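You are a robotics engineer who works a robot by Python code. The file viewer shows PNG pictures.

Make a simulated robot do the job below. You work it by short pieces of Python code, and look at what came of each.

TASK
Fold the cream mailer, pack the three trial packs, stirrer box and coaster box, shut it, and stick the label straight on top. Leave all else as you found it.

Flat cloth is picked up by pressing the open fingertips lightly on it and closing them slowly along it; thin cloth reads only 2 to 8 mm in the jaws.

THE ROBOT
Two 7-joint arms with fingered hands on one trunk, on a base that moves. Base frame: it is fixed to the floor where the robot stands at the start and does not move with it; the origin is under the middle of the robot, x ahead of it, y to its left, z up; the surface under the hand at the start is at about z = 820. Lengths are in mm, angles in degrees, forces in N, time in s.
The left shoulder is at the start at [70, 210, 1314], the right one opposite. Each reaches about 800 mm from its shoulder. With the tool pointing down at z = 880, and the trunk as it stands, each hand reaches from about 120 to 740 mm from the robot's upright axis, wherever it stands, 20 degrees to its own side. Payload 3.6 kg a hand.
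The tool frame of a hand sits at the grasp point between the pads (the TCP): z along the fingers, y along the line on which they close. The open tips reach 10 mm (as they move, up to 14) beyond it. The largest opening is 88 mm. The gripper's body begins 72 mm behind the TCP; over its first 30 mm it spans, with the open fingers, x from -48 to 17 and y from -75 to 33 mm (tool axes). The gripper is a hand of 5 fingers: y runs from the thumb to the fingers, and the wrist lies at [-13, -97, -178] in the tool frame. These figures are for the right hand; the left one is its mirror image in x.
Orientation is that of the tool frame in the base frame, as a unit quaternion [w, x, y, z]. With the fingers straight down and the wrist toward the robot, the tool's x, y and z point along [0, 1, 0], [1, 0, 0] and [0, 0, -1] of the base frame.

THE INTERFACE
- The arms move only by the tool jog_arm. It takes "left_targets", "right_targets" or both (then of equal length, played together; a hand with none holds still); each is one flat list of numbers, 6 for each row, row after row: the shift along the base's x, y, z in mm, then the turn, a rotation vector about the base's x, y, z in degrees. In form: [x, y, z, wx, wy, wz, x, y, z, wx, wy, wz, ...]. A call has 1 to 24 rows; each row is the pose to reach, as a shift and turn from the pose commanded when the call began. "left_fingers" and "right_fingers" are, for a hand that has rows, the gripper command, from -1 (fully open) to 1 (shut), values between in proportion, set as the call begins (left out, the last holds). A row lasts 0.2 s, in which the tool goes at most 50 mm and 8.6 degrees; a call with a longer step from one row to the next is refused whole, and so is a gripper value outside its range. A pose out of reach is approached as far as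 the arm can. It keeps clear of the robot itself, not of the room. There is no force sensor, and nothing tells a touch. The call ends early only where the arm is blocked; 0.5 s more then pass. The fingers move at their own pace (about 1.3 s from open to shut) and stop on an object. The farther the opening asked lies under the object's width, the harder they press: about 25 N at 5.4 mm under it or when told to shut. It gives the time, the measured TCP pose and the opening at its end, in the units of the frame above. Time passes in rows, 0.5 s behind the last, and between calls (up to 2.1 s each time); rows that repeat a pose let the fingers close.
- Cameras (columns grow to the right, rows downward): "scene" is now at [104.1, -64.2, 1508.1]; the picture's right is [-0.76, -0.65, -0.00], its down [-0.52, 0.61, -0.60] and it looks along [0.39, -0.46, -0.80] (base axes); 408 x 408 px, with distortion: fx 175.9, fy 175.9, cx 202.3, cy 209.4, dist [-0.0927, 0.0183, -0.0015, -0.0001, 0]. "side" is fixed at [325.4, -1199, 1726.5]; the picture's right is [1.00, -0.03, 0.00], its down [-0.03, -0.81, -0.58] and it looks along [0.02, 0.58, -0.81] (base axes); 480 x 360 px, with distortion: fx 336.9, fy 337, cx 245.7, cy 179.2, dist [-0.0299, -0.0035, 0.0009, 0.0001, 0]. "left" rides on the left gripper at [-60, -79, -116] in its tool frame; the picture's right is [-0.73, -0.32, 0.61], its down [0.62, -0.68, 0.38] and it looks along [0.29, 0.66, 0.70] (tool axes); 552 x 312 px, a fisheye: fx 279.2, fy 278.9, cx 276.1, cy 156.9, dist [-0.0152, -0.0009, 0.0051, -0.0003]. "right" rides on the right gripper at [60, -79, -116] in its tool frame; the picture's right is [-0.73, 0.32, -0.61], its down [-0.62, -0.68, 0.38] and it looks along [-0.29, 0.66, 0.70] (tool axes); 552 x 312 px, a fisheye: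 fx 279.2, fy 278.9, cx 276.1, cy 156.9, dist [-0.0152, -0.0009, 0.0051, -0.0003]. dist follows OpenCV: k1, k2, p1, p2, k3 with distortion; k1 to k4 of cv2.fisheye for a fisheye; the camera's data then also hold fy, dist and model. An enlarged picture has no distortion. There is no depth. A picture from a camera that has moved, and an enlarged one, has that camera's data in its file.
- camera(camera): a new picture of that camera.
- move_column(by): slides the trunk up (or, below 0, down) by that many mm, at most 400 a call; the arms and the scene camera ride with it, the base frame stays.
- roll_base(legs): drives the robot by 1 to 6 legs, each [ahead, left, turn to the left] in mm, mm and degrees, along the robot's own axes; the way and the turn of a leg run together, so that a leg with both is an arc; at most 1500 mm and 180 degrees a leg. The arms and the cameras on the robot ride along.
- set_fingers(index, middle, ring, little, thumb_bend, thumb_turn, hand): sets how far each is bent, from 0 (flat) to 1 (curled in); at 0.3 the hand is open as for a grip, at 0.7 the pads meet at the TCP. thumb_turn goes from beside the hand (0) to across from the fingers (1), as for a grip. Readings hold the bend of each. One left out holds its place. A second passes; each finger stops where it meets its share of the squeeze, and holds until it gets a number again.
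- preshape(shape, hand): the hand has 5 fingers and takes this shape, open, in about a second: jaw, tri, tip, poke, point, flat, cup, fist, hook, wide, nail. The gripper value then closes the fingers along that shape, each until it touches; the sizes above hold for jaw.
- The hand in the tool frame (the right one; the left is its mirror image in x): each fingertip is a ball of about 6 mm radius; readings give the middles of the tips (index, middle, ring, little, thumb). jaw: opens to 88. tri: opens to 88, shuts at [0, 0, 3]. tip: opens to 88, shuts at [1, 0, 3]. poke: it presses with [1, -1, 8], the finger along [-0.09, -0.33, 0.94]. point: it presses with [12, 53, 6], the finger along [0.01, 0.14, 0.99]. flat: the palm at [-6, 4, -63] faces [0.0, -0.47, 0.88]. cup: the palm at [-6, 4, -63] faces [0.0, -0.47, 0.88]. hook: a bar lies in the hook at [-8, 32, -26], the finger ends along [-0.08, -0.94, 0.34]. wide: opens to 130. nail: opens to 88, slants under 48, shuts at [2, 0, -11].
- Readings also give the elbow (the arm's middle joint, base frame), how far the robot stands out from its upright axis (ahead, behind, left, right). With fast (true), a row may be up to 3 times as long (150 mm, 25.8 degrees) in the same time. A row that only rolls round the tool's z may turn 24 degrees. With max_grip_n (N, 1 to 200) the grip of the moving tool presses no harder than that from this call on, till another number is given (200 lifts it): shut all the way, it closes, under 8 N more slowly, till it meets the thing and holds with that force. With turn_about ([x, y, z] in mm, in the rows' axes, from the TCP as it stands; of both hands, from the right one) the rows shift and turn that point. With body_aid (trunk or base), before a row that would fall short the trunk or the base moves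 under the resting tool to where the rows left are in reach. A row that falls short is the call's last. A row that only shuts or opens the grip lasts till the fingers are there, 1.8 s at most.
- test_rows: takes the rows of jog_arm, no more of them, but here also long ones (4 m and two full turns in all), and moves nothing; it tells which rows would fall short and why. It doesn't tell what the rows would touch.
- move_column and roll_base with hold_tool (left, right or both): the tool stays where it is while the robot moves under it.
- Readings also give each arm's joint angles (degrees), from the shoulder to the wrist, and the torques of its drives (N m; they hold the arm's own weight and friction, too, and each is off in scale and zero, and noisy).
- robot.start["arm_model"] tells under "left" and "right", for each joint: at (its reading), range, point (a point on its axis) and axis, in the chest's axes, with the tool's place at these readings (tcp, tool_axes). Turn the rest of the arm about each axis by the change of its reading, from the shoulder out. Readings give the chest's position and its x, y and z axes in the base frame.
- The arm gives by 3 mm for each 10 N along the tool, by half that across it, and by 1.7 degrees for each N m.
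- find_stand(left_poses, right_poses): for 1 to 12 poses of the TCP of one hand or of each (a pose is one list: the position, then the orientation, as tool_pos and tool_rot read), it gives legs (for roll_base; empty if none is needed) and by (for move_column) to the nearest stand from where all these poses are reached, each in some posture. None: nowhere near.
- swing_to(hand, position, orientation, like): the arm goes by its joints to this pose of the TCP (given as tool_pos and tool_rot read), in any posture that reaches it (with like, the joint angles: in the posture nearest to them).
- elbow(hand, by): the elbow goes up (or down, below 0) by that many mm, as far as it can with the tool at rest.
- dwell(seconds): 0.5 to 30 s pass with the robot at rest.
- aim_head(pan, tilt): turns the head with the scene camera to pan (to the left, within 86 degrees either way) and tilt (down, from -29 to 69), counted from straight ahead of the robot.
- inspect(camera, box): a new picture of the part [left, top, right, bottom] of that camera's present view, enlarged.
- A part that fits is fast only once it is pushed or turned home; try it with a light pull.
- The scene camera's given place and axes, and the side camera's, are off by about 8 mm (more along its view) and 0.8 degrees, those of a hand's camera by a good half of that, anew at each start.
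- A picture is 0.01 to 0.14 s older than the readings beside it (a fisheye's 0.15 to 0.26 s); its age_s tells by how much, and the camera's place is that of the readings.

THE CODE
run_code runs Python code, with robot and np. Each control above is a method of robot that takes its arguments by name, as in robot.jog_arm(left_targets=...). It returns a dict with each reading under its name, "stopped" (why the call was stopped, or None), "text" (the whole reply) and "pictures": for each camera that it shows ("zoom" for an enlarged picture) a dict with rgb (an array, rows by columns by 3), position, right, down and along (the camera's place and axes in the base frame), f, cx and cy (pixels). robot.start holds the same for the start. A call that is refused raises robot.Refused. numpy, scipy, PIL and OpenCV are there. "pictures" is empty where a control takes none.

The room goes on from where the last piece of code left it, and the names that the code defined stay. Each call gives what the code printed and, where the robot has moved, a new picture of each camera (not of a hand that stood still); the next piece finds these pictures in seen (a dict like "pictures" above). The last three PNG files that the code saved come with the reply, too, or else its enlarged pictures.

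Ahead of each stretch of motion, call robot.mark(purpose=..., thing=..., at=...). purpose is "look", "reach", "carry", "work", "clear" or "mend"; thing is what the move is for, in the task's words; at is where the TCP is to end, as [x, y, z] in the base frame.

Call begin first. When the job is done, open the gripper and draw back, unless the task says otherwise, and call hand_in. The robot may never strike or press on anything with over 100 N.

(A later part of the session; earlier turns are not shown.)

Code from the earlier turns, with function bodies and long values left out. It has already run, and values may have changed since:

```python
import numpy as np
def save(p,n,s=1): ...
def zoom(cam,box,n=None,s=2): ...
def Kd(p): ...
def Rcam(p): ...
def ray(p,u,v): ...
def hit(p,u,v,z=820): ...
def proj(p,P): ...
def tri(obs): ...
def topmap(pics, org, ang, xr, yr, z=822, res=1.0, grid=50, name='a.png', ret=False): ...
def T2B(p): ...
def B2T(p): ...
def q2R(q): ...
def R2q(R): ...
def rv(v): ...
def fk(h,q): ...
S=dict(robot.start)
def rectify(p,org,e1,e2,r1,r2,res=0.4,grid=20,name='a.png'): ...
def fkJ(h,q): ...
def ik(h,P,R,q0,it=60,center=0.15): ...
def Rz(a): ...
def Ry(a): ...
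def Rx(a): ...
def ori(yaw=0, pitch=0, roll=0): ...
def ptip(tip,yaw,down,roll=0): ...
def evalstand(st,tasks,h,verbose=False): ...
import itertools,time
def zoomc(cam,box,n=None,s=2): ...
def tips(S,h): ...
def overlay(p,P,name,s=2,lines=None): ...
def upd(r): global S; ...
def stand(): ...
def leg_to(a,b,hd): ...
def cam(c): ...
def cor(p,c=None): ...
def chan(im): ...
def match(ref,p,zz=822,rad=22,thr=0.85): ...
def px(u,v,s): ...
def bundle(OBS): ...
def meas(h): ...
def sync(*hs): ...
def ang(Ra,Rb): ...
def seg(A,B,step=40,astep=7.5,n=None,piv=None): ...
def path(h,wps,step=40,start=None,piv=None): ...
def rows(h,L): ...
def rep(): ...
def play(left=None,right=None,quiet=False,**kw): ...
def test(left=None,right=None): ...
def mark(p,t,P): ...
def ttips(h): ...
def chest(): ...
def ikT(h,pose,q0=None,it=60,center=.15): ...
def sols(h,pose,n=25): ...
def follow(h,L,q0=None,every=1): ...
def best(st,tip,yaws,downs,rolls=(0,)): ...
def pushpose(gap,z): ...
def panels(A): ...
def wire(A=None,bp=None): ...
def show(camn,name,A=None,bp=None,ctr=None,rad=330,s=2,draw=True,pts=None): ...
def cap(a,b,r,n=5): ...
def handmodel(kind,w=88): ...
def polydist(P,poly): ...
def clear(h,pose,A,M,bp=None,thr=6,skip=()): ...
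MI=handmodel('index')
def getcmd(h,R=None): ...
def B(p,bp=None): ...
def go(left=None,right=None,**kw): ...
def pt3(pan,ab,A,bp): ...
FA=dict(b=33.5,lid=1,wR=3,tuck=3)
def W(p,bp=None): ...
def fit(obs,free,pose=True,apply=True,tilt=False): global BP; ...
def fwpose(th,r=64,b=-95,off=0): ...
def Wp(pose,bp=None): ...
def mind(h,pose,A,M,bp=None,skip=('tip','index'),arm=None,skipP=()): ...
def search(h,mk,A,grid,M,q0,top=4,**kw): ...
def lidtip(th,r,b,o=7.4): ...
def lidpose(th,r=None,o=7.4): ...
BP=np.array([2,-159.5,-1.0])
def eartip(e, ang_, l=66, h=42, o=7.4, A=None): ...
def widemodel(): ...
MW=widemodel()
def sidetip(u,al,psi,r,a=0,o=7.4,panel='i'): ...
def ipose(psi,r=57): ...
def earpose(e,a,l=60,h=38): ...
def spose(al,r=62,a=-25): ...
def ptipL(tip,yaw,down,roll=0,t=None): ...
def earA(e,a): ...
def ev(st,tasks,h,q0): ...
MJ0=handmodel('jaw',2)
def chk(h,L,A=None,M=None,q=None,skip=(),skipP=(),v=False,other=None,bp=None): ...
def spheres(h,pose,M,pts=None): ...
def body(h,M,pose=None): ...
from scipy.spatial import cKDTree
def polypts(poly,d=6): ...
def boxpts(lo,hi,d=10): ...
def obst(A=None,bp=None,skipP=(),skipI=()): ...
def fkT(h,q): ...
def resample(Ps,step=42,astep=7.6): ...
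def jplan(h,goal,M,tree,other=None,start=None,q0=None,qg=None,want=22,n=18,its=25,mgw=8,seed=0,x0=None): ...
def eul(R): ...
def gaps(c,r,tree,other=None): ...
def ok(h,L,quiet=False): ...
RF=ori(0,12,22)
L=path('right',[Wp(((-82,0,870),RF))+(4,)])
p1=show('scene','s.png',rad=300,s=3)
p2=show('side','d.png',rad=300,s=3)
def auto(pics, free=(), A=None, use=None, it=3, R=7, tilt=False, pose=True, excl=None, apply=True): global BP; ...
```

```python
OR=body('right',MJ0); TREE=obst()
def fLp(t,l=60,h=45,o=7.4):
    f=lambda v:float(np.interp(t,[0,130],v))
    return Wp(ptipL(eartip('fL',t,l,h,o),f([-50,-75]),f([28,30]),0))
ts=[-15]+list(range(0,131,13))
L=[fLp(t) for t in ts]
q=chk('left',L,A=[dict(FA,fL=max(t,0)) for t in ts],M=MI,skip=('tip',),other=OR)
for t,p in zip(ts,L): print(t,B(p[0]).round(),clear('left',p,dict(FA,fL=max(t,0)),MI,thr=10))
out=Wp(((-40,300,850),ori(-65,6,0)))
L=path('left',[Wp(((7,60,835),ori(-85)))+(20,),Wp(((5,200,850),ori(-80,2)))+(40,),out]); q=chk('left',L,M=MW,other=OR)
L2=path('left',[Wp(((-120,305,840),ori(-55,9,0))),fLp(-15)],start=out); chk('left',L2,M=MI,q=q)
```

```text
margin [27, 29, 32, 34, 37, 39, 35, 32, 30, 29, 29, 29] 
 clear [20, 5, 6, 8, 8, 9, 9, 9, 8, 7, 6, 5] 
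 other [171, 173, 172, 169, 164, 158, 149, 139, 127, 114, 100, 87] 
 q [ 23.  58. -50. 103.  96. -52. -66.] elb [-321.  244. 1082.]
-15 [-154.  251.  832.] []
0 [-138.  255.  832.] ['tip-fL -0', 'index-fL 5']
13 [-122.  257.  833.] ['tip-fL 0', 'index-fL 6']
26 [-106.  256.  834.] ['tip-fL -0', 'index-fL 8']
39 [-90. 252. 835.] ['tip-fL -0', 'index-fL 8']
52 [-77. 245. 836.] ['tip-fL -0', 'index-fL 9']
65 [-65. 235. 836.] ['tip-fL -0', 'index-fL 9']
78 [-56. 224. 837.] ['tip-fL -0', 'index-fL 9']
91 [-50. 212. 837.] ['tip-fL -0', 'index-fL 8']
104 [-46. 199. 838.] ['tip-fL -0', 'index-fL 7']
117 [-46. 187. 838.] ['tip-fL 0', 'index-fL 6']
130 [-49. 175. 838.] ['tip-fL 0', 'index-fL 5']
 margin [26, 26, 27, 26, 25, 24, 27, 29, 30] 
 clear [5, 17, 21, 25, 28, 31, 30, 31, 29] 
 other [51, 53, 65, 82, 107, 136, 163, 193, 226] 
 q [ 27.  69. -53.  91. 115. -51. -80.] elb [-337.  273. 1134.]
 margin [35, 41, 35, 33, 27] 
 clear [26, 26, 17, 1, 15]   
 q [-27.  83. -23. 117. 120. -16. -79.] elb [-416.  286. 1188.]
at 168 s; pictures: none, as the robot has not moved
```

```python
out=Wp(((-60,305,850),ori(-65,6,0)))
L=path('left',[Wp(((7,62,835),ori(-85)))+(20,),Wp(((5,200,850),ori(-80,2)))+(42,),Wp(((-20,270,850),ori(-72,4)))+(42,),out]); q=chk('left',L,M=MW,other=OR)
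mark('reach','mailer left front ear',out[0]); go(left=L)
upd(robot.set_fingers(index=0,middle=1,ring=1,little=1,thumb_bend=.85,thumb_turn=.9,hand='left')); rep()
print(S['left_fingertips'],S['left_bend'])
p1=show('scene','s.png',rad=380,s=3); p2=show('side','d.png',rad=380,s=3); p3=show('left','l.png')
```

```text
margin [26, 26, 27, 26, 25, 24, 26, 26, 29, 31] 
 clear [5, 17, 21, 25, 28, 31, 31, 32, 30, 29] 
 other [51, 53, 65, 83, 108, 136, 165, 197, 211, 227] 
 q [ 22.  72. -49.  94. 117. -50. -82.] elb [-354.  277. 1142.]
left [-54.9 147.4 851.2] err [-0.9  0.3  1.2] 0.2 w 129.6 q [ 22.  73. -50.  95. 118. -50. -83.] elb [-353.  274. 1141.]
right [ -82.3 -156.9  873. ] err [-0.6  1.   3. ] 0.5 w 0.0 q [ -13.   14.  -54.  127.  142.   68. -109.] elb [-339. -493.  942.]
left [-54.8 147.1 851.1] err [-0.7  0.1  1.1] 0.2 w 63.9 q [ 22.  73. -50.  95. 118. -50. -83.] elb [-353.  274. 1141.]
right [ -82.2 -156.9  873. ] err [-0.5  1.   3. ] 0.5 w 0.0 q [ -13.   14.  -54.  127.  142.   68. -109.] elb [-339. -493.  942.]
[[-9.7, 81.5, -21.2], [8.6, 22.1, -2.1], [24.8, 20.4, -2.5], [41.9, 24.7, -7.8], [-11.0, 3.6, -0.7]] [0.0, 0.58, 0.59, 0.52, 0.83, 0.95]
at 172 s; pictures: scene, left, side, s.png, d.png, l.png
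```

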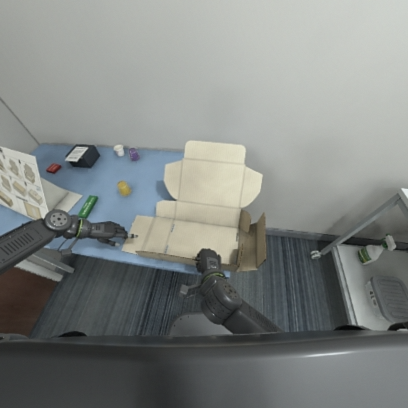

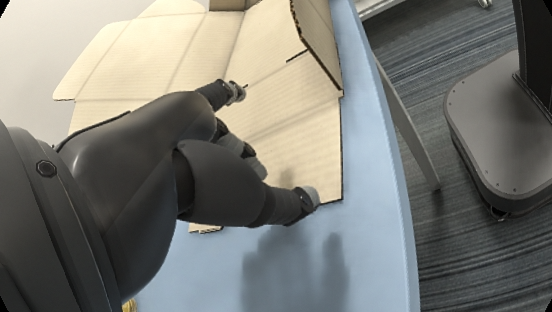

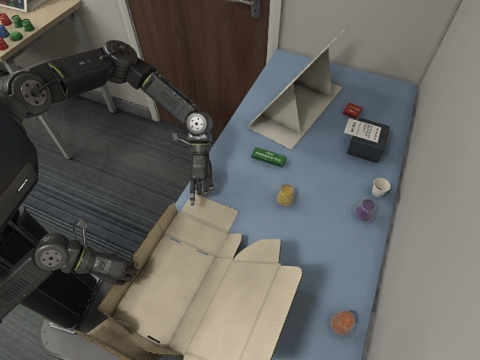

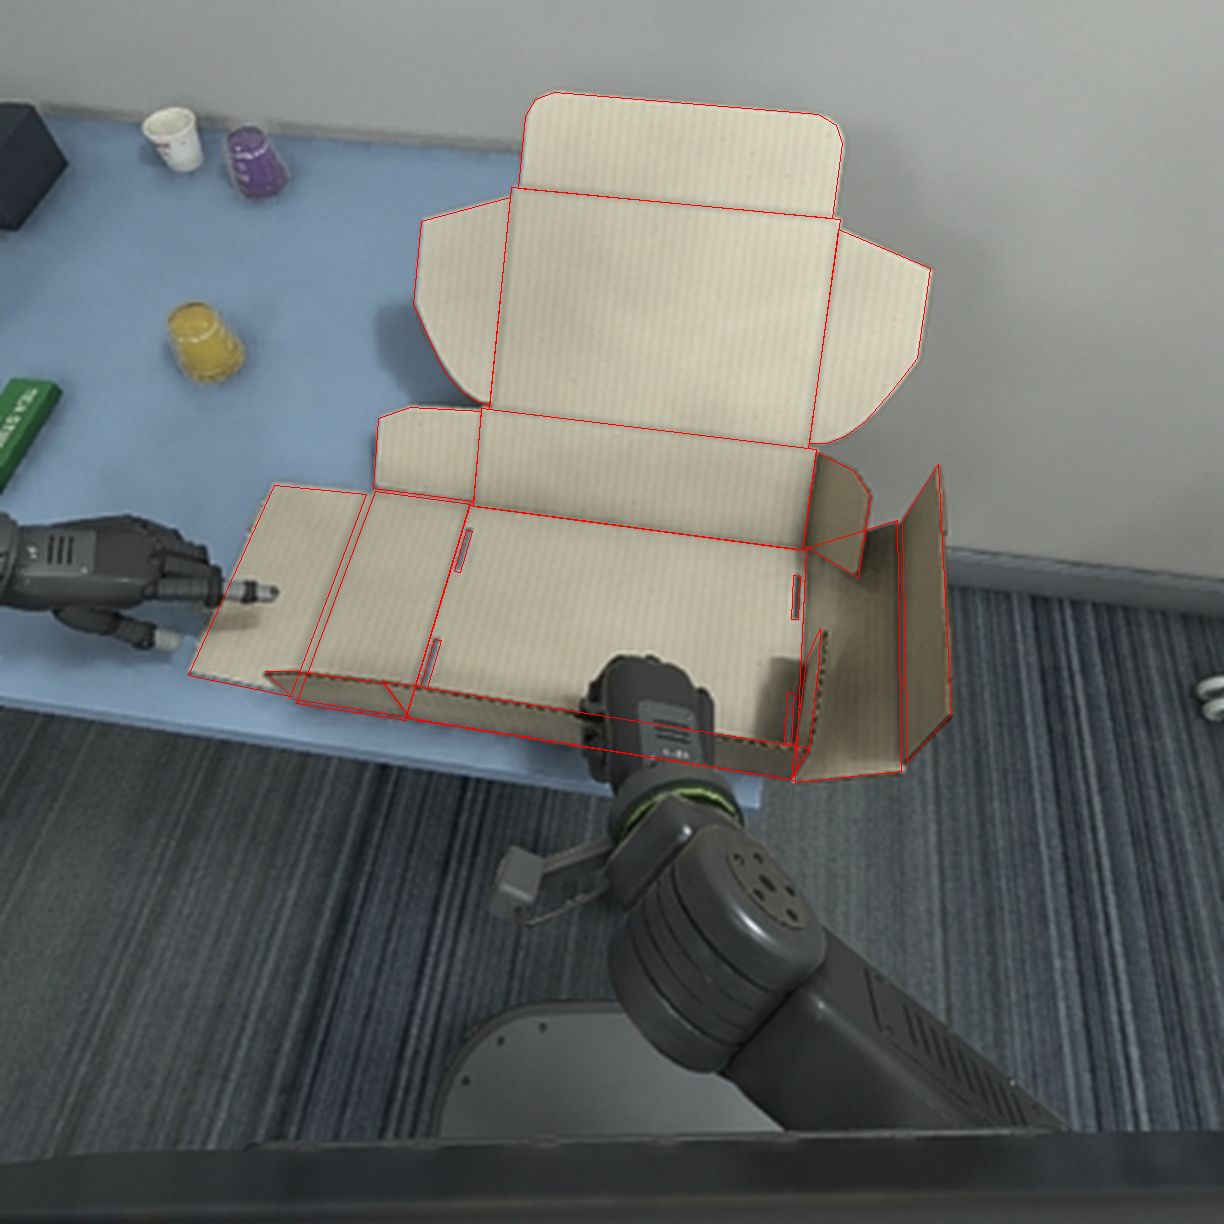

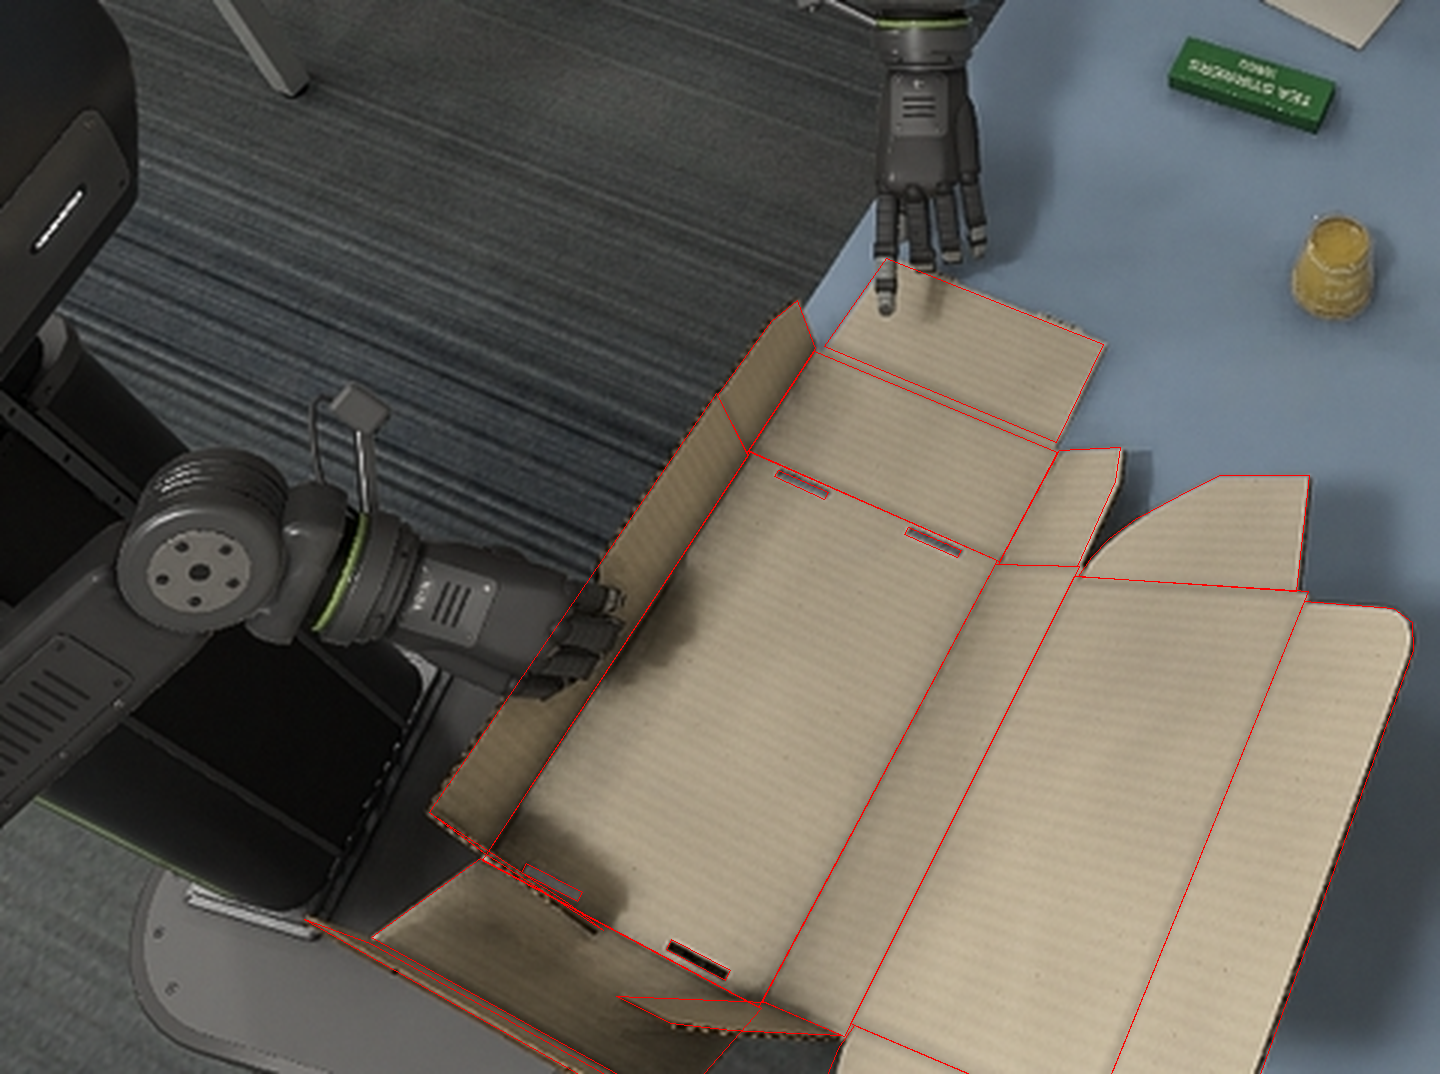

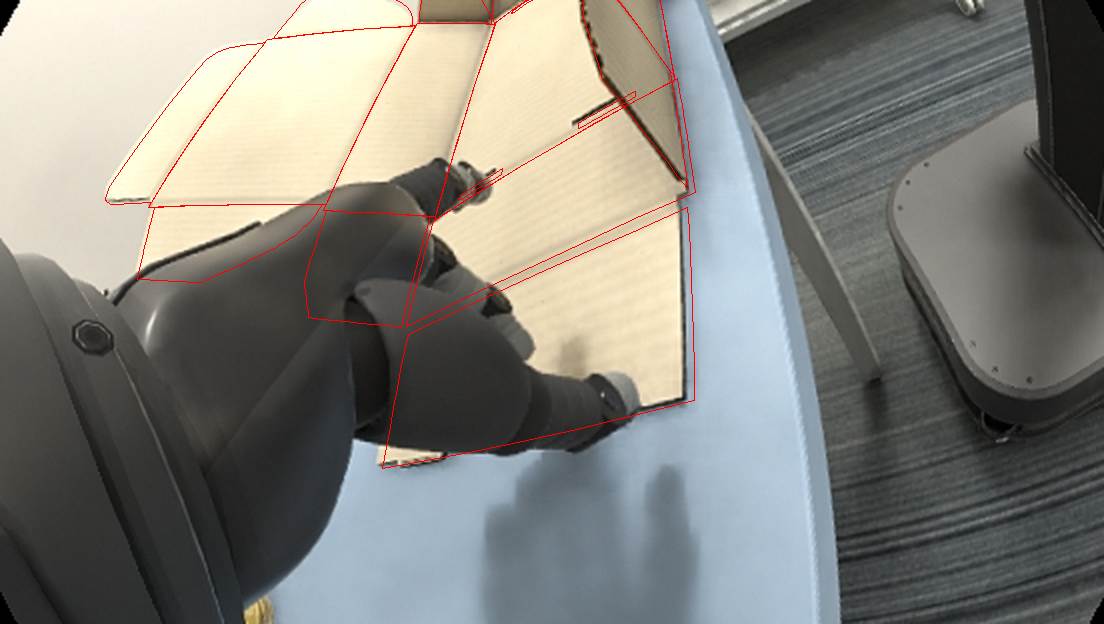

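```python
La=path('left',[Wp(((-105,312,846),ori(-60,7,0))),Wp(((-142,298,840),ori(-54,8,0))),Wp(((-158,272,835),ori(-51,9,0)))],30)
La+=path('left',[fLp(-10)],25,start=La[-1])
q=chk('left',La,M=MI)
Lb=[fLp(t) for t in list(range(0,121,12))+[127,131]]
mark('work','mailer left front ear',Lb[-1][0]); go(left=La+Lb+[Lb[-1]]*4)
print(S['left_fingertips'],S['left_bend'],B(ttips('left'))[0].round(1),eartip('fL',131,60,45).round(1))
A=dict(FA,fL=128)
p1=show('scene','s.png',A=A,rad=380,s=3); p2=show('side','d.png',A=A,rad=380,s=3); p3=show('left','l.png',A=A)
```

```text
margin [35, 40, 37, 29, 26, 23, 28] 
 clear [28, 23, 15, 15, 15, 21, 10]   
 q [-24.  83. -25. 116. 120. -17. -78.] elb [-415.  285. 1185.]
left [-47.5  18.2 838.1] err [-2.2  2.   0.3] 0.5 w 56.7 q [ 30.  61. -59. 104. 101. -47. -68.] elb [-311.  247. 1103.]
right [ -82.1 -156.8  873. ] err [-0.4  1.1  3. ] 0.3 w 0.0 q [ -13.   14.  -53.  127.  142.   68. -110.] elb [-339. -489.  946.]
[[-7.8, 85.1, -25.8], [8.2, -5.5, -46.6], [21.3, -7.6, -53.0], [31.4, -7.5, -56.1], [-11.8, 14.9, -10.2]] [0.0, 1.0, 1.0, 1.0, 0.9, 0.91] [-37.7  95.9 874.4] [-38.5  95.7 868.9]
at 179 s; pictures: scene, left, side, s.png, d.png, l.png
```

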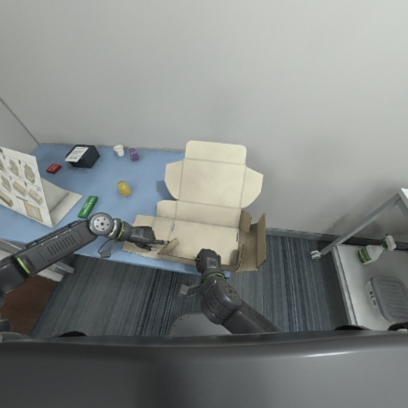

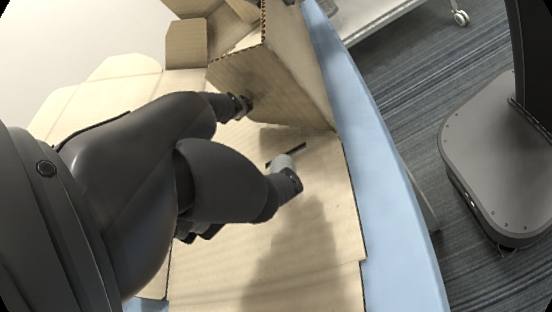

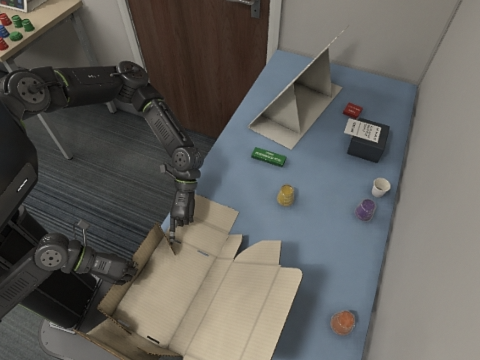

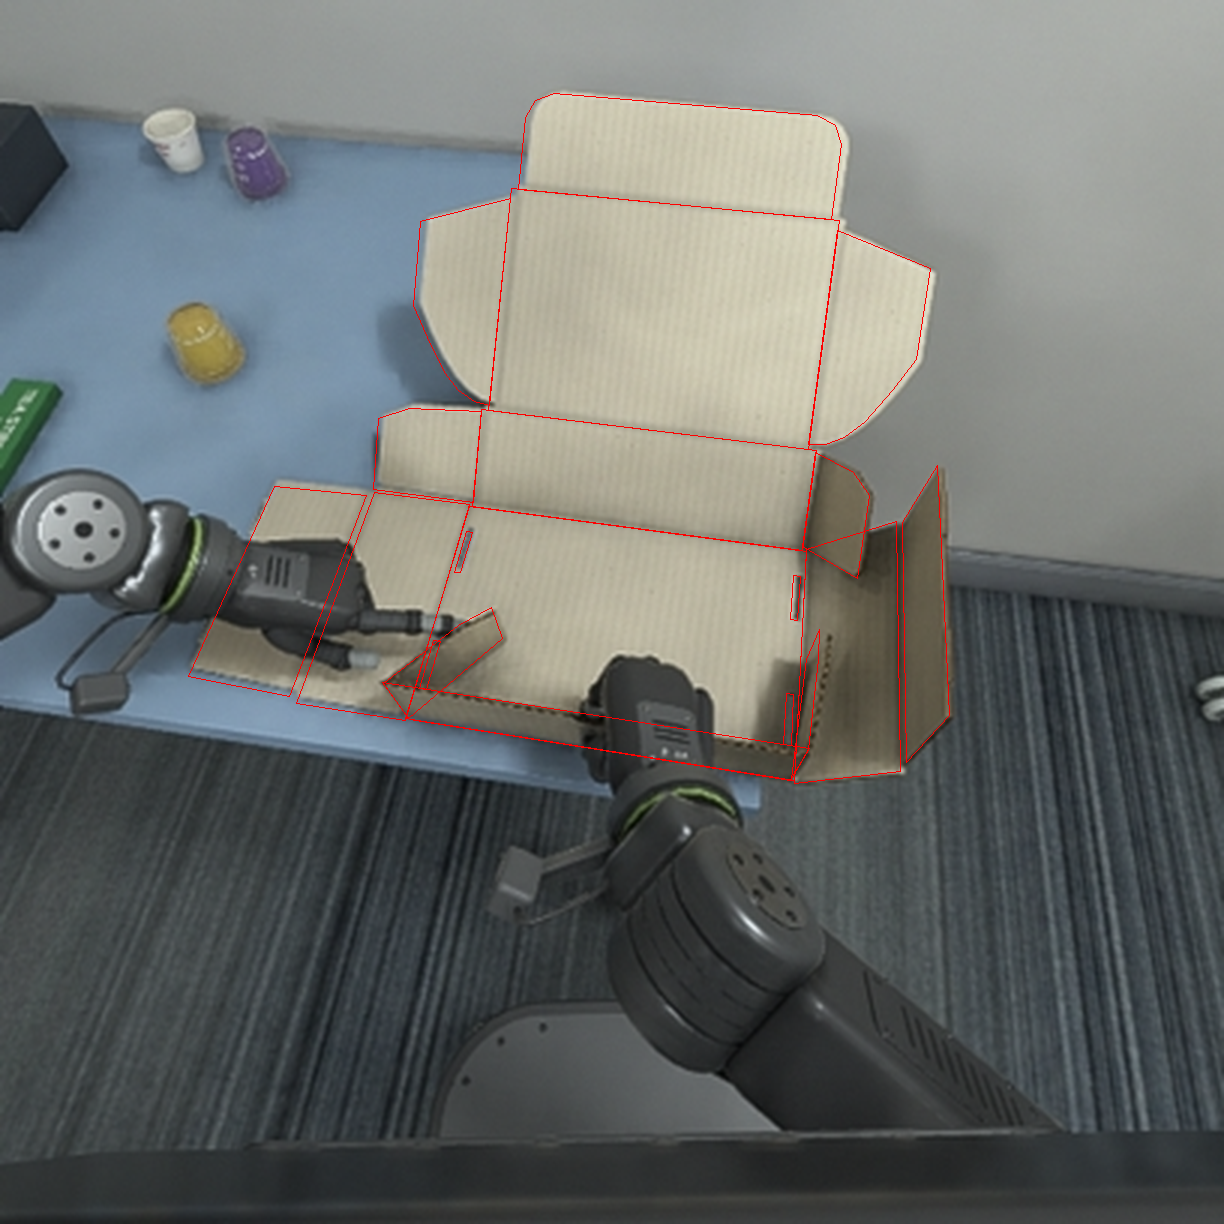

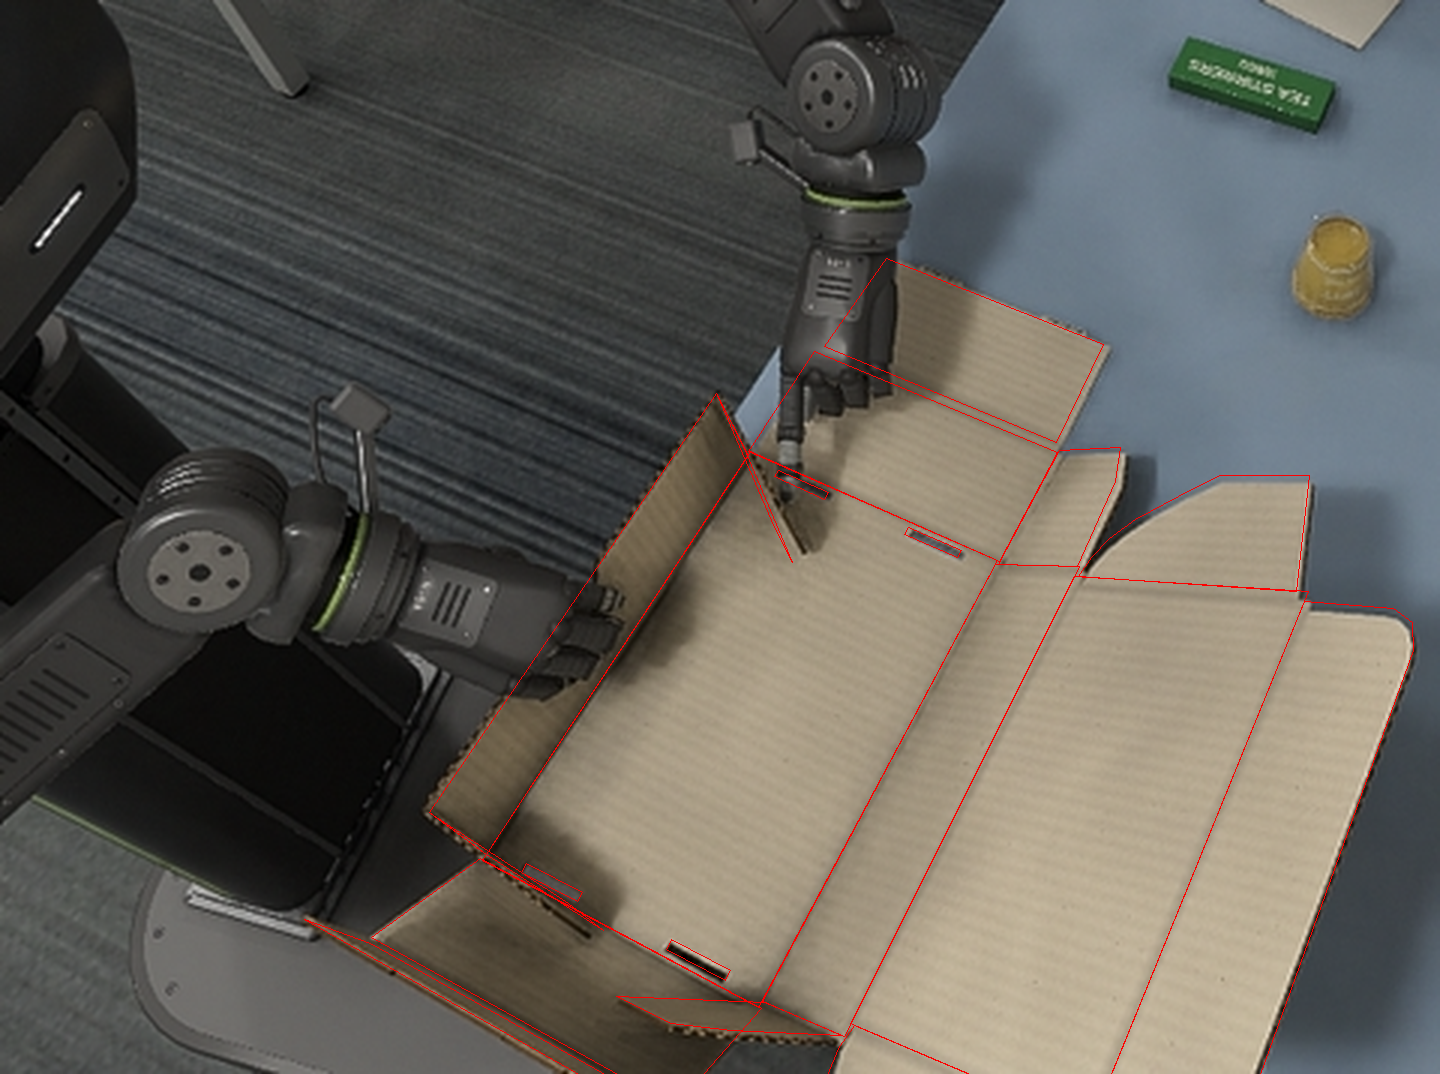

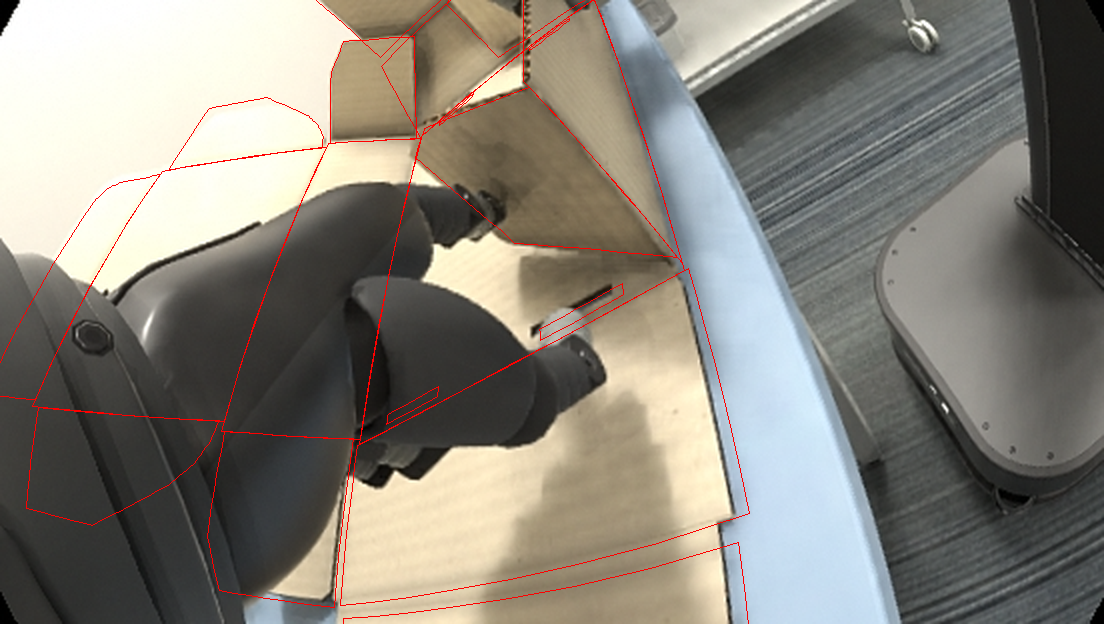

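```python
A_,bp_=fit([(p2,3,[('iL',84,293.5,1110,346),('wL',303,192,1314,484),('wL',239,192,1225,482),('base',28,126.5,909,534),('base',64,126.5,963,556),('base',28,-126.5,668,947),('base',64,-126.5,726,978),('sR',-88,-211,371,937),('base',-64,126.5,779,476)]),
 (p1,3,[('iL',-81,293.5,190,672),('iL',81,293.5,276,482),('wR',303,-192,935,271),('wL',303,192,426,220),('sR',-88,-211,902,772),('iR',-81,-293.5,951,718),('iR',81,-293.5,942,467),('bL',147,212,381,415)])],['sR','iR','b','lid'])
FA['fL']=72
def bLp(t,l=60,h=50,o=7.4):
    f=lambda v:float(np.interp(t,[0,60,130],v)); A=earA('bL',t)
    return Wp(ptipL(eartip('bL',t,l,h,o,A=A),f([-60,-64,-68]),f([30,26,22]),f([35,22,10])))
for t in [-15,0,20,40,60,80,100,115,130]:
    p=bLp(t); A=earA('bL',t); A['fL']=72
    print(t,B(p[0]).round(),eartip('bL',t,60,50,A=A).round(),clear('left',p,A,MI,thr=10))
```

```text
BP [   3.2 -159.3   -1.2] {'sR': 45.4, 'iR': 41.3, 'b': 42.0, 'lid': -1.8} res [ 1.  2.  0. -0. -0.  0.  0. -1. -1.  0. -0. -1.  0. -0.  0.  0.  0. -1.
  1. -0.  1.  1. -1. -1. -0.  0. -1.  1.  0. -0. -0. -0.  1.  1.]
-15 [144. 269. 822.] [139. 186. 838.] ['index-bL -7', 'thumb-table -3']
0 [133. 273. 834.] [129. 190. 850.] ['tip-bL 0', 'index-bL -8', 'thumb-table 8']
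20 [109. 271. 849.] [107. 188. 869.] ['tip-bL -0', 'index-bL -8']
40 [ 92. 262. 856.] [ 91. 180. 881.] ['tip-bL -0', 'index-bL -1']
60 [ 78. 246. 862.] [ 79. 166. 891.] ['tip-bL -0', 'index-bL 4']
80 [ 70. 226. 865.] [ 73. 147. 897.] ['tip-bL -0', 'index-bL 7']
100 [ 70. 204. 864.] [ 75. 126. 899.] ['tip-bL 0', 'index-bL 10']
115 [ 76. 187. 861.] [ 83. 111. 898.] ['tip-bL -0']
130 [ 84. 172. 853.] [ 92.  97. 893.] ['tip-bL 0']
at 179 s; pictures: none, as the robot has not moved
```

```python
A0=dict(FA,bL=0); TREE=obst(A0); q0=S['left_joint angles']; res=[]
for yaw,dn,rol,l,h,o in itertools.product((-60,-70,-80,-90,-100),(10,20,30,40),(0,20,40,55),(66,72),(50,58),(12,18,24)):
    p=Wp(ptipL(eartip('bL',0,l,h,o,A=A0),yaw,dn,rol)); c,r=spheres('left',p,MI); g=gaps(c,r,TREE).min()
    if g<3: continue
    q,e,mg,pts=ikT('left',p,q0,30)
    if e>2: continue
    c,r=spheres('left',p,MI,pts); g=gaps(c,r,TREE).min()
    res.append((round(min(g,mg/2),1),yaw,dn,rol,l,h,o,round(g),round(mg),q.round()))
res.sort(key=lambda x:-x[0])
for x in res[:25]: print(x)
```

```text
(np.float64(5.2), -80, 40, 40, 72, 58, 24, 5, 13, array([  58.,   26.,  -56.,   31.,  100.,  -68., -138.]))
(np.float64(5.2), -80, 40, 55, 72, 58, 24, 5, 15, array([  55.,   28.,  -52.,   38.,  100.,  -66., -151.]))
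(np.float64(5.1), -70, 30, 55, 72, 50, 24, 5, 21, array([  44.,   32.,  -40.,   46.,  102.,  -60., -147.]))
(np.float64(5.0), -70, 30, 55, 72, 58, 24, 5, 20, array([  45.,   31.,  -41.,   45.,  102.,  -61., -147.]))
(np.float64(4.5), -80, 40, 55, 72, 50, 24, 4, 16, array([  54.,   29.,  -52.,   40.,  100.,  -65., -150.]))
(np.float64(4.4), -80, 40, 40, 72, 50, 24, 4, 14, array([  57.,   27.,  -56.,   34.,  100.,  -67., -137.]))
(3.8, -80, 40, 20, 72, 58, 24, 5, 8, array([  64.,   18.,  -59.,   12.,  100.,  -73., -128.]))
(np.float64(3.6), -80, 40, 55, 66, 58, 24, 4, 16, array([  55.,   28.,  -53.,   40.,   99.,  -65., -149.]))
(np.float64(3.5), -80, 40, 40, 66, 58, 24, 3, 14, array([  58.,   26.,  -57.,   34.,  100.,  -67., -137.]))
(np.float64(3.3), -80, 40, 20, 66, 58, 24, 3, 9, array([  62.,   21.,  -60.,   20.,  100.,  -72., -123.]))
(np.float64(3.1), -70, 30, 40, 72, 58, 24, 3, 18, array([  49.,   30.,  -46.,   40.,  103.,  -63., -134.]))
(3.1, -80, 30, 55, 66, 50, 24, 5, 6, array([  56.,   21.,  -42.,   19.,  103.,  -72., -166.]))
(np.float64(3.0), -70, 20, 55, 72, 58, 18, 3, 13, array([  45.,   26.,  -30.,   33.,  106.,  -68., -159.]))
(1.4, -80, 30, 55, 66, 58, 24, 5, 3, array([  60.,   18.,  -42.,   11.,  103.,  -73., -169.]))
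(1.0, -80, 30, 55, 72, 50, 24, 6, 2, array([  59.,   19.,  -41.,   11.,  103.,  -74., -170.]))
at 179 s; pictures: none, as the robot has not moved
```

```python
def bA(t): return dict(FA,bL=max(t,0),b=float(np.interp(t,[0,25,70,100,130],[42,48,50,47,41])))
def bLp(t,l=None,o=None):
    f=lambda v:float(np.interp(t,[0,20,40,60,90,130],v))
    l=f([72,70,66,63,61,60]) if l is None else l; o=f([19,16,10,7.4,7.4,7.4]) if o is None else o
    return Wp(ptipL(eartip('bL',t,l,f([54,53,51,50,49,48]),o,A=bA(t)),f([-71,-71,-69,-67,-67,-70]),f([30,30,28,27,25,23]),f([55,46,36,27,18,10])))
ts=[0,10,20,30,40,50,60,72,84,96,108,119,127,131]
for t in ts: print(t,B(bLp(t)[0]).round(),clear('left',bLp(t),bA(t),MI,thr=8))
tp=lambda tip,y,d,r: Wp(ptipL(tip,y,d,r))
print(eartip('bL',0,72,54,25,A=bA(0)),eartip('bL',0,105,54,22,A=bA(0)))
La=[fLp(118),fLp(102),fLp(85,62),fLp(66,66,48)]
La+=path('left',[tp((5,205,872),-65,29,10),tp((60,238,864),-67,30,28),tp((110,243,852),-69,30,45),tp((137,230,843),-71,30,55),bLp(0,85,25),bLp(0,72,25)],28,start=La[-1])
q=chk('left',La,A=[dict(FA,fL=x) for x in [118,102,85]+[66]*(len(La)-3)],M=MI)
Lb=[bLp(t) for t in ts]; q=chk('left',Lb,A=[bA(t) for t in ts],M=MI,skip=('tip','index'),q=q,other=OR)
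print(len(La),len(Lb),ok('left',La+Lb))
TREE=obst(); print([round(gaps(*spheres('left',p,MI),obst({},skipP=list(panels({}))[1:])).min()) for p in La[::3]])
```

```text
0 [176. 278. 844.] ['index-bL 1']
10 [162. 281. 852.] ['index-bL 3']
20 [146. 280. 859.] ['index-bL 4']
30 [129. 275. 863.] ['tip-bL 6', 'index-bL 4']
40 [113. 268. 865.] ['tip-bL 3', 'index-bL 3']
50 [100. 259. 867.] ['tip-bL 1', 'index-bL 3']
60 [ 88. 249. 868.] ['tip-bL -0', 'index-bL 4']
72 [ 79. 236. 868.] ['tip-bL -0', 'index-bL 6']
84 [ 74. 223. 868.] ['tip-bL -0', 'index-bL 8']
96 [ 73. 209. 866.] ['tip-bL -0']
108 [ 75. 196. 863.] ['tip-bL 0']
119 [ 79. 184. 859.] ['tip-bL 0']
127 [ 83. 176. 855.] ['tip-bL 0']
131 [ 84. 172. 853.] ['tip-bL 0']
[143.35808573 201.5        839.25443211] [141.35069392 234.5        841.48386658]
 margin [34, 35, 36, 38, 34, 31, 27, 25, 24, 22, 20, 20, 19, 17, 17, 15, 17, 18] 
 clear [0, 0, 0, 0, 8, 20, 20, 19, 18, 18, 19, 18, 17, 15, 13, 11, 8, 6]   
 q [  45.   30.  -38.   43.   99.  -63. -149.] elb [-182.  154. 1064.]
 margin [19, 18, 19, 21, 22, 24, 25, 26, 26, 26, 26, 25, 25, 25] 
 clear [12, 21, 30, 36, 39, 40, 42, 43, 44, 43, 41, 38, 34, 32] 
 other [241, 254, 258, 245, 232, 220, 208, 196, 186, 178, 172, 169, 169, 169] 
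 q [ 37.  41. -49.  78. 101. -56. -82.] elb [-237.  194. 1057.]
18 14 True
[21, 23, 23, 21, 17, 11]
at 179 s; pictures: scene, side
```

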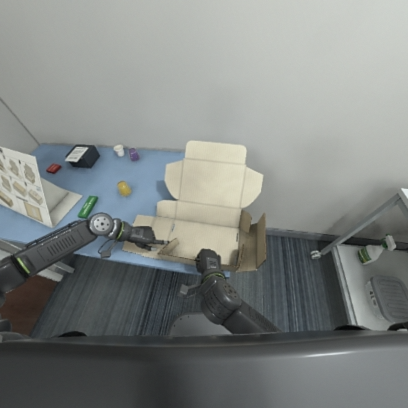

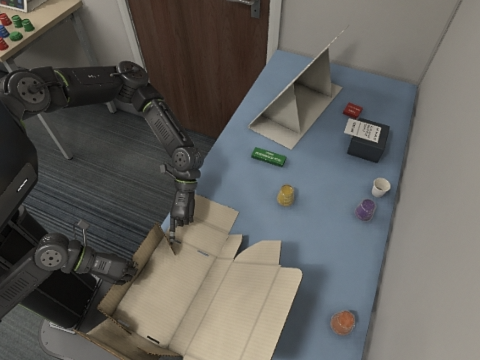

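```python
YT=cKDTree(boxpts(np.array([177,207,820.]),np.array([237,267,885.])))
qq=S['left_joint angles']; dm=[]
for p in La+Lb:
    qq,e,mg,pts=ikT('left',p,qq,25); c,r=spheres('left',p,MI,pts); dm.append(round((YT.query(c)[0]-r).min()))
print(dm); assert min(dm)>20
mark('reach','mailer left back ear',La[-1][0]); go(left=La)
print(S['left_fingertips'],B(ttips('left'))[0].round(1))
p1=show('scene','s.png',rad=380,s=3); p2=show('side','d.png',rad=380,s=3); p3=show('left','l.png')
```

```text
[213, 214, 215, 215, 196, 175, 154, 135, 116, 97, 79, 62, 49, 40, 39, 30, 39, 43, 49, 59, 69, 85, 96, 107, 118, 130, 138, 141, 142, 140, 134, 131]
left [188.9 116.1 841.8] err [-0.4  0.9  2.4] 0.3 w 52.0 q [  47.   33.  -48.   44.  109.  -60. -150.] elb [-181.  160. 1076.]
right [ -82.  -156.9  872.8] err [-0.3  1.   2.8] 0.4 w 0.0 q [ -13.   14.  -53.  127.  142.   68. -110.] elb [-339. -489.  946.]
[[-10.1, 81.5, -21.0], [8.2, -5.5, -46.6], [21.3, -7.6, -53.0], [31.4, -7.5, -56.1], [-11.8, 14.9, -10.2]] [142.6 203.1 840.9]
at 183 s; pictures: scene, left, side, s.png, d.png, l.png
```

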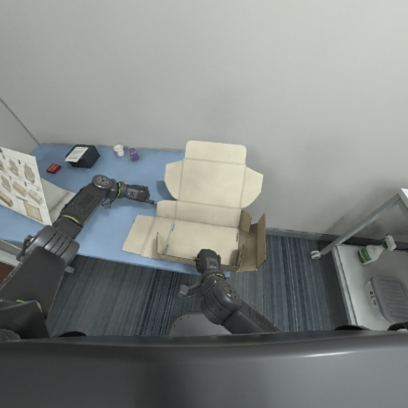

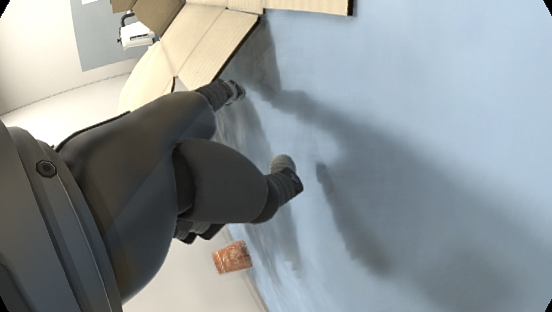

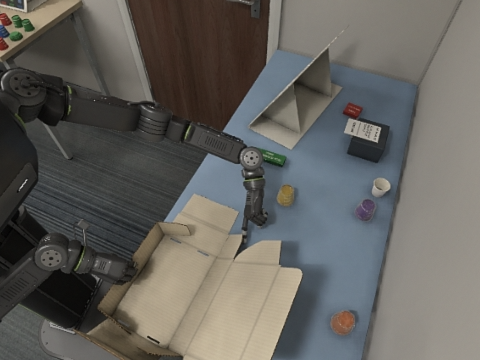

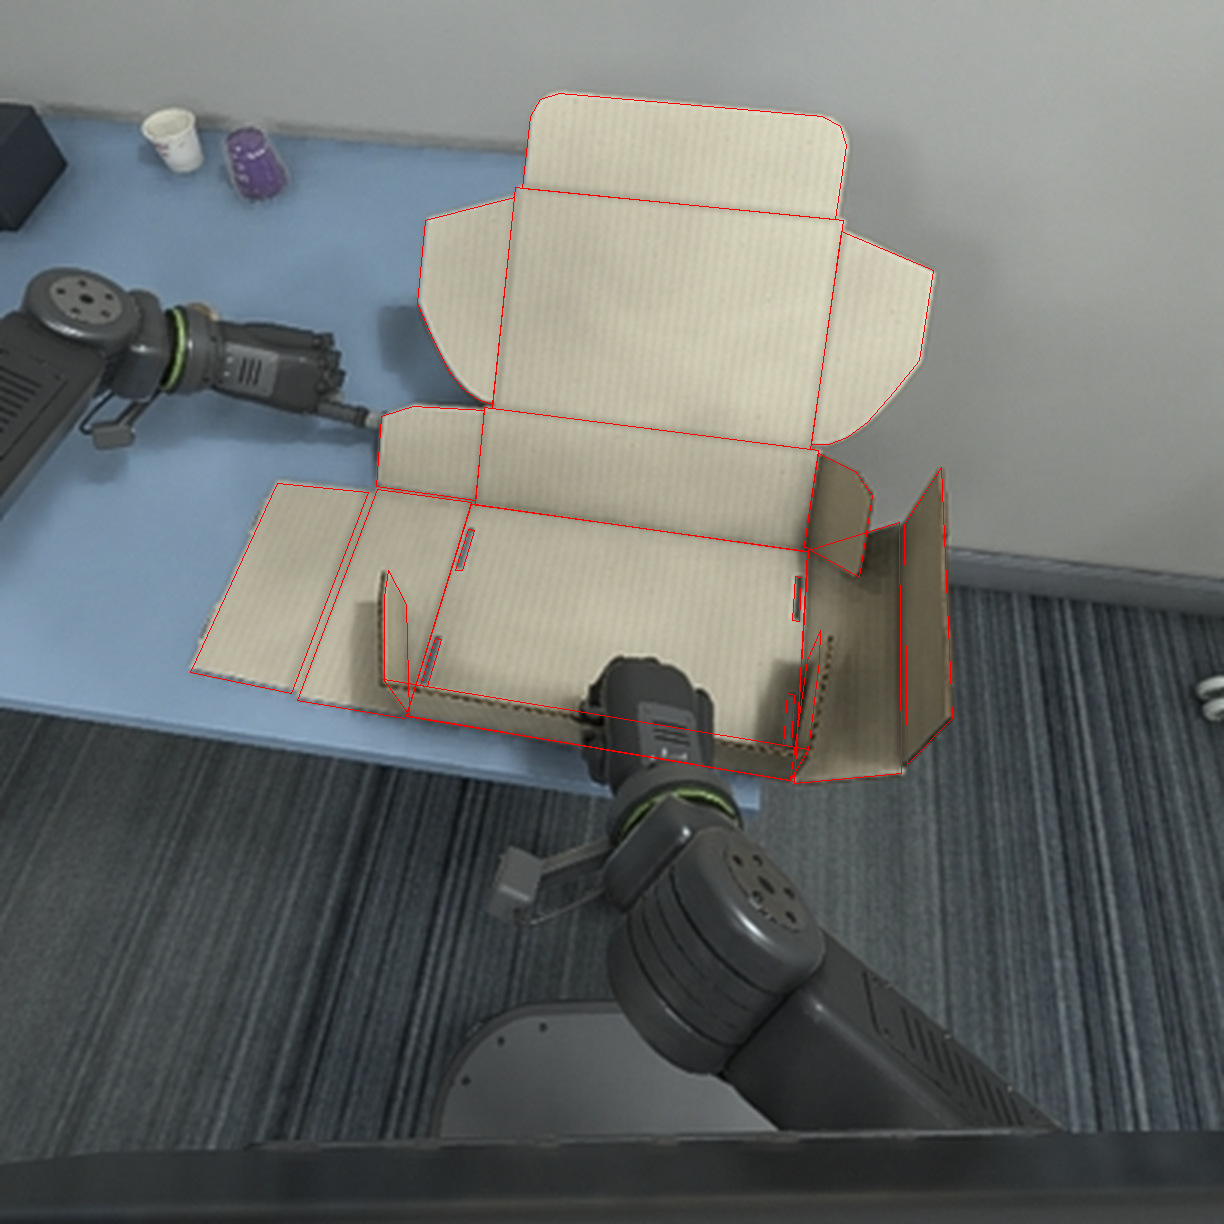

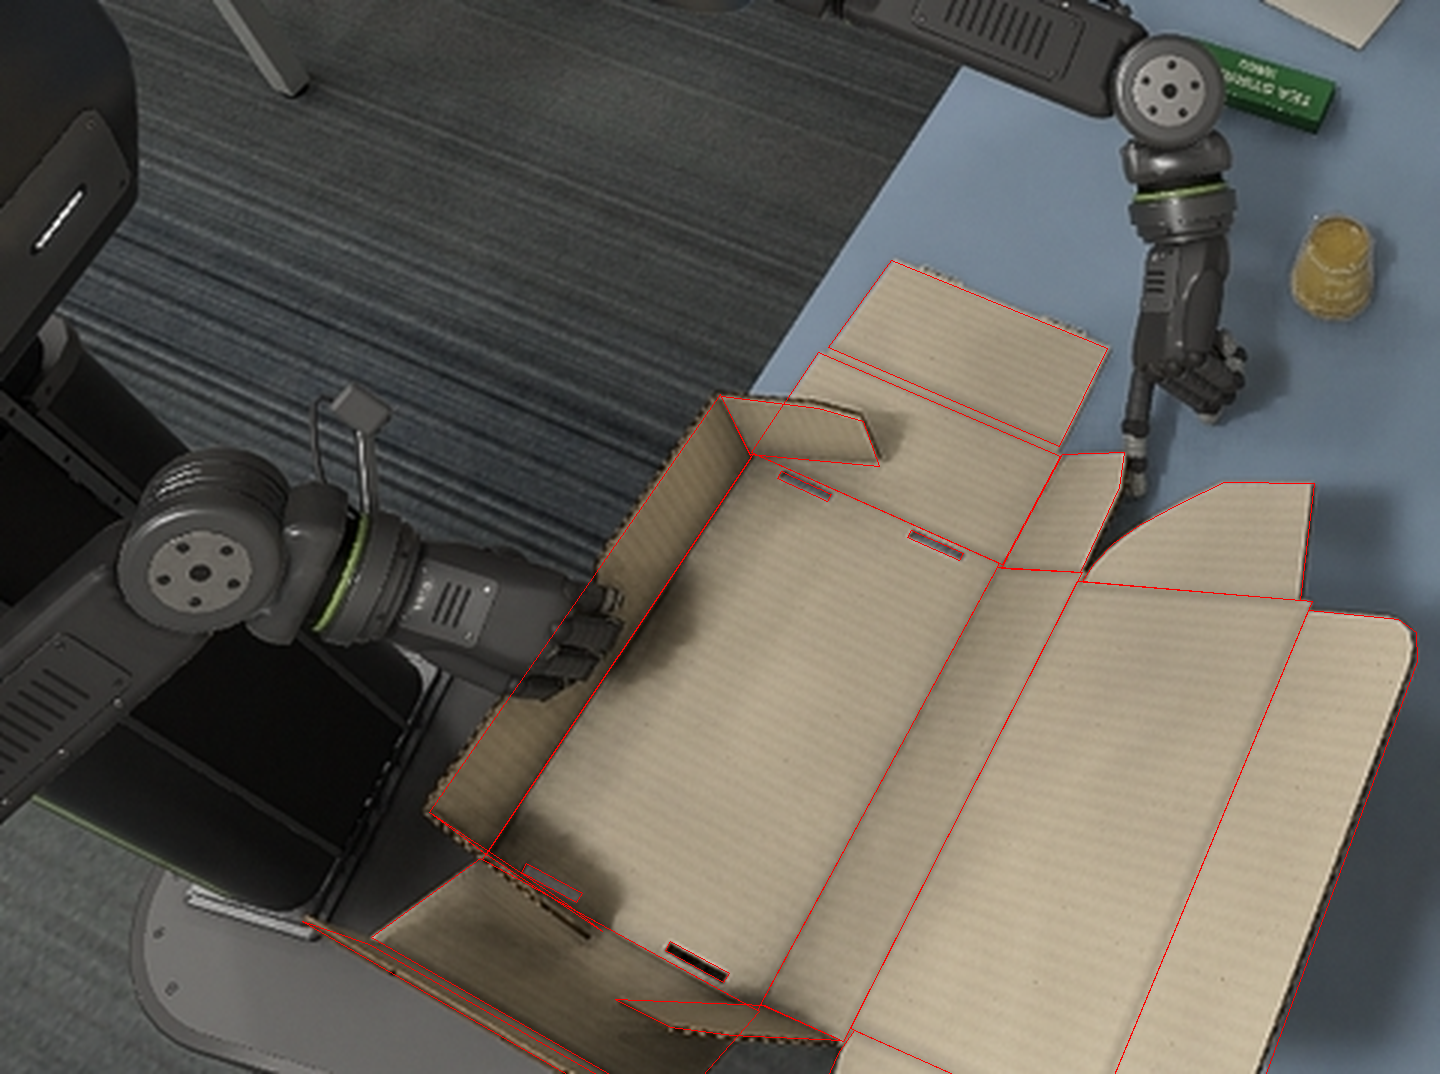

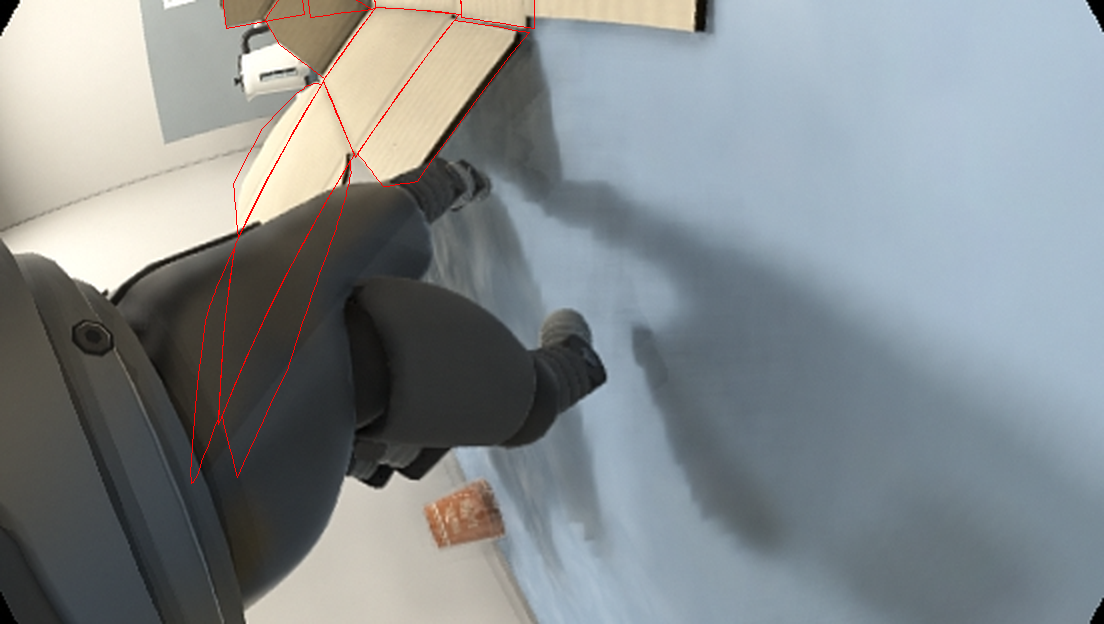

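```python
FA['fL']=70; FA['f']=86.5
Lb=[bLp(0,68,21),bLp(10,68),bLp(20,67)]+[bLp(t) for t in ts[3:]]
mark('work','mailer left back ear',Lb[-1][0]); go(left=Lb+[Lb[-1]]*3)
print(S['left_fingertips'],B(ttips('left'))[0].round(1))
A=bA(126)
p1=show('scene','s.png',A=A,rad=380,s=3); p2=show('side','d.png',A=A,rad=380,s=3); p3=show('left','l.png',A=A)
```

```text
left [ 88.8  11.5 853.5] err [-2.4  0.8  0.5] 0.4 w 56.5 q [ 40.  44. -56.  79. 107. -53. -84.] elb [-237.  201. 1070.]
right [ -82.  -156.9  872.8] err [-0.3  1.   2.8] 0.4 w 0.0 q [ -13.   14.  -53.  127.  142.   68. -110.] elb [-342. -490.  943.]
[[-12.4, 85.4, -25.8], [8.2, -5.5, -46.6], [21.3, -7.6, -53.0], [31.4, -7.5, -56.1], [-11.8, 14.9, -10.2]] [ 84.1  93.5 896.6]
at 187 s; pictures: scene, left, side, s.png, d.png, l.png
```

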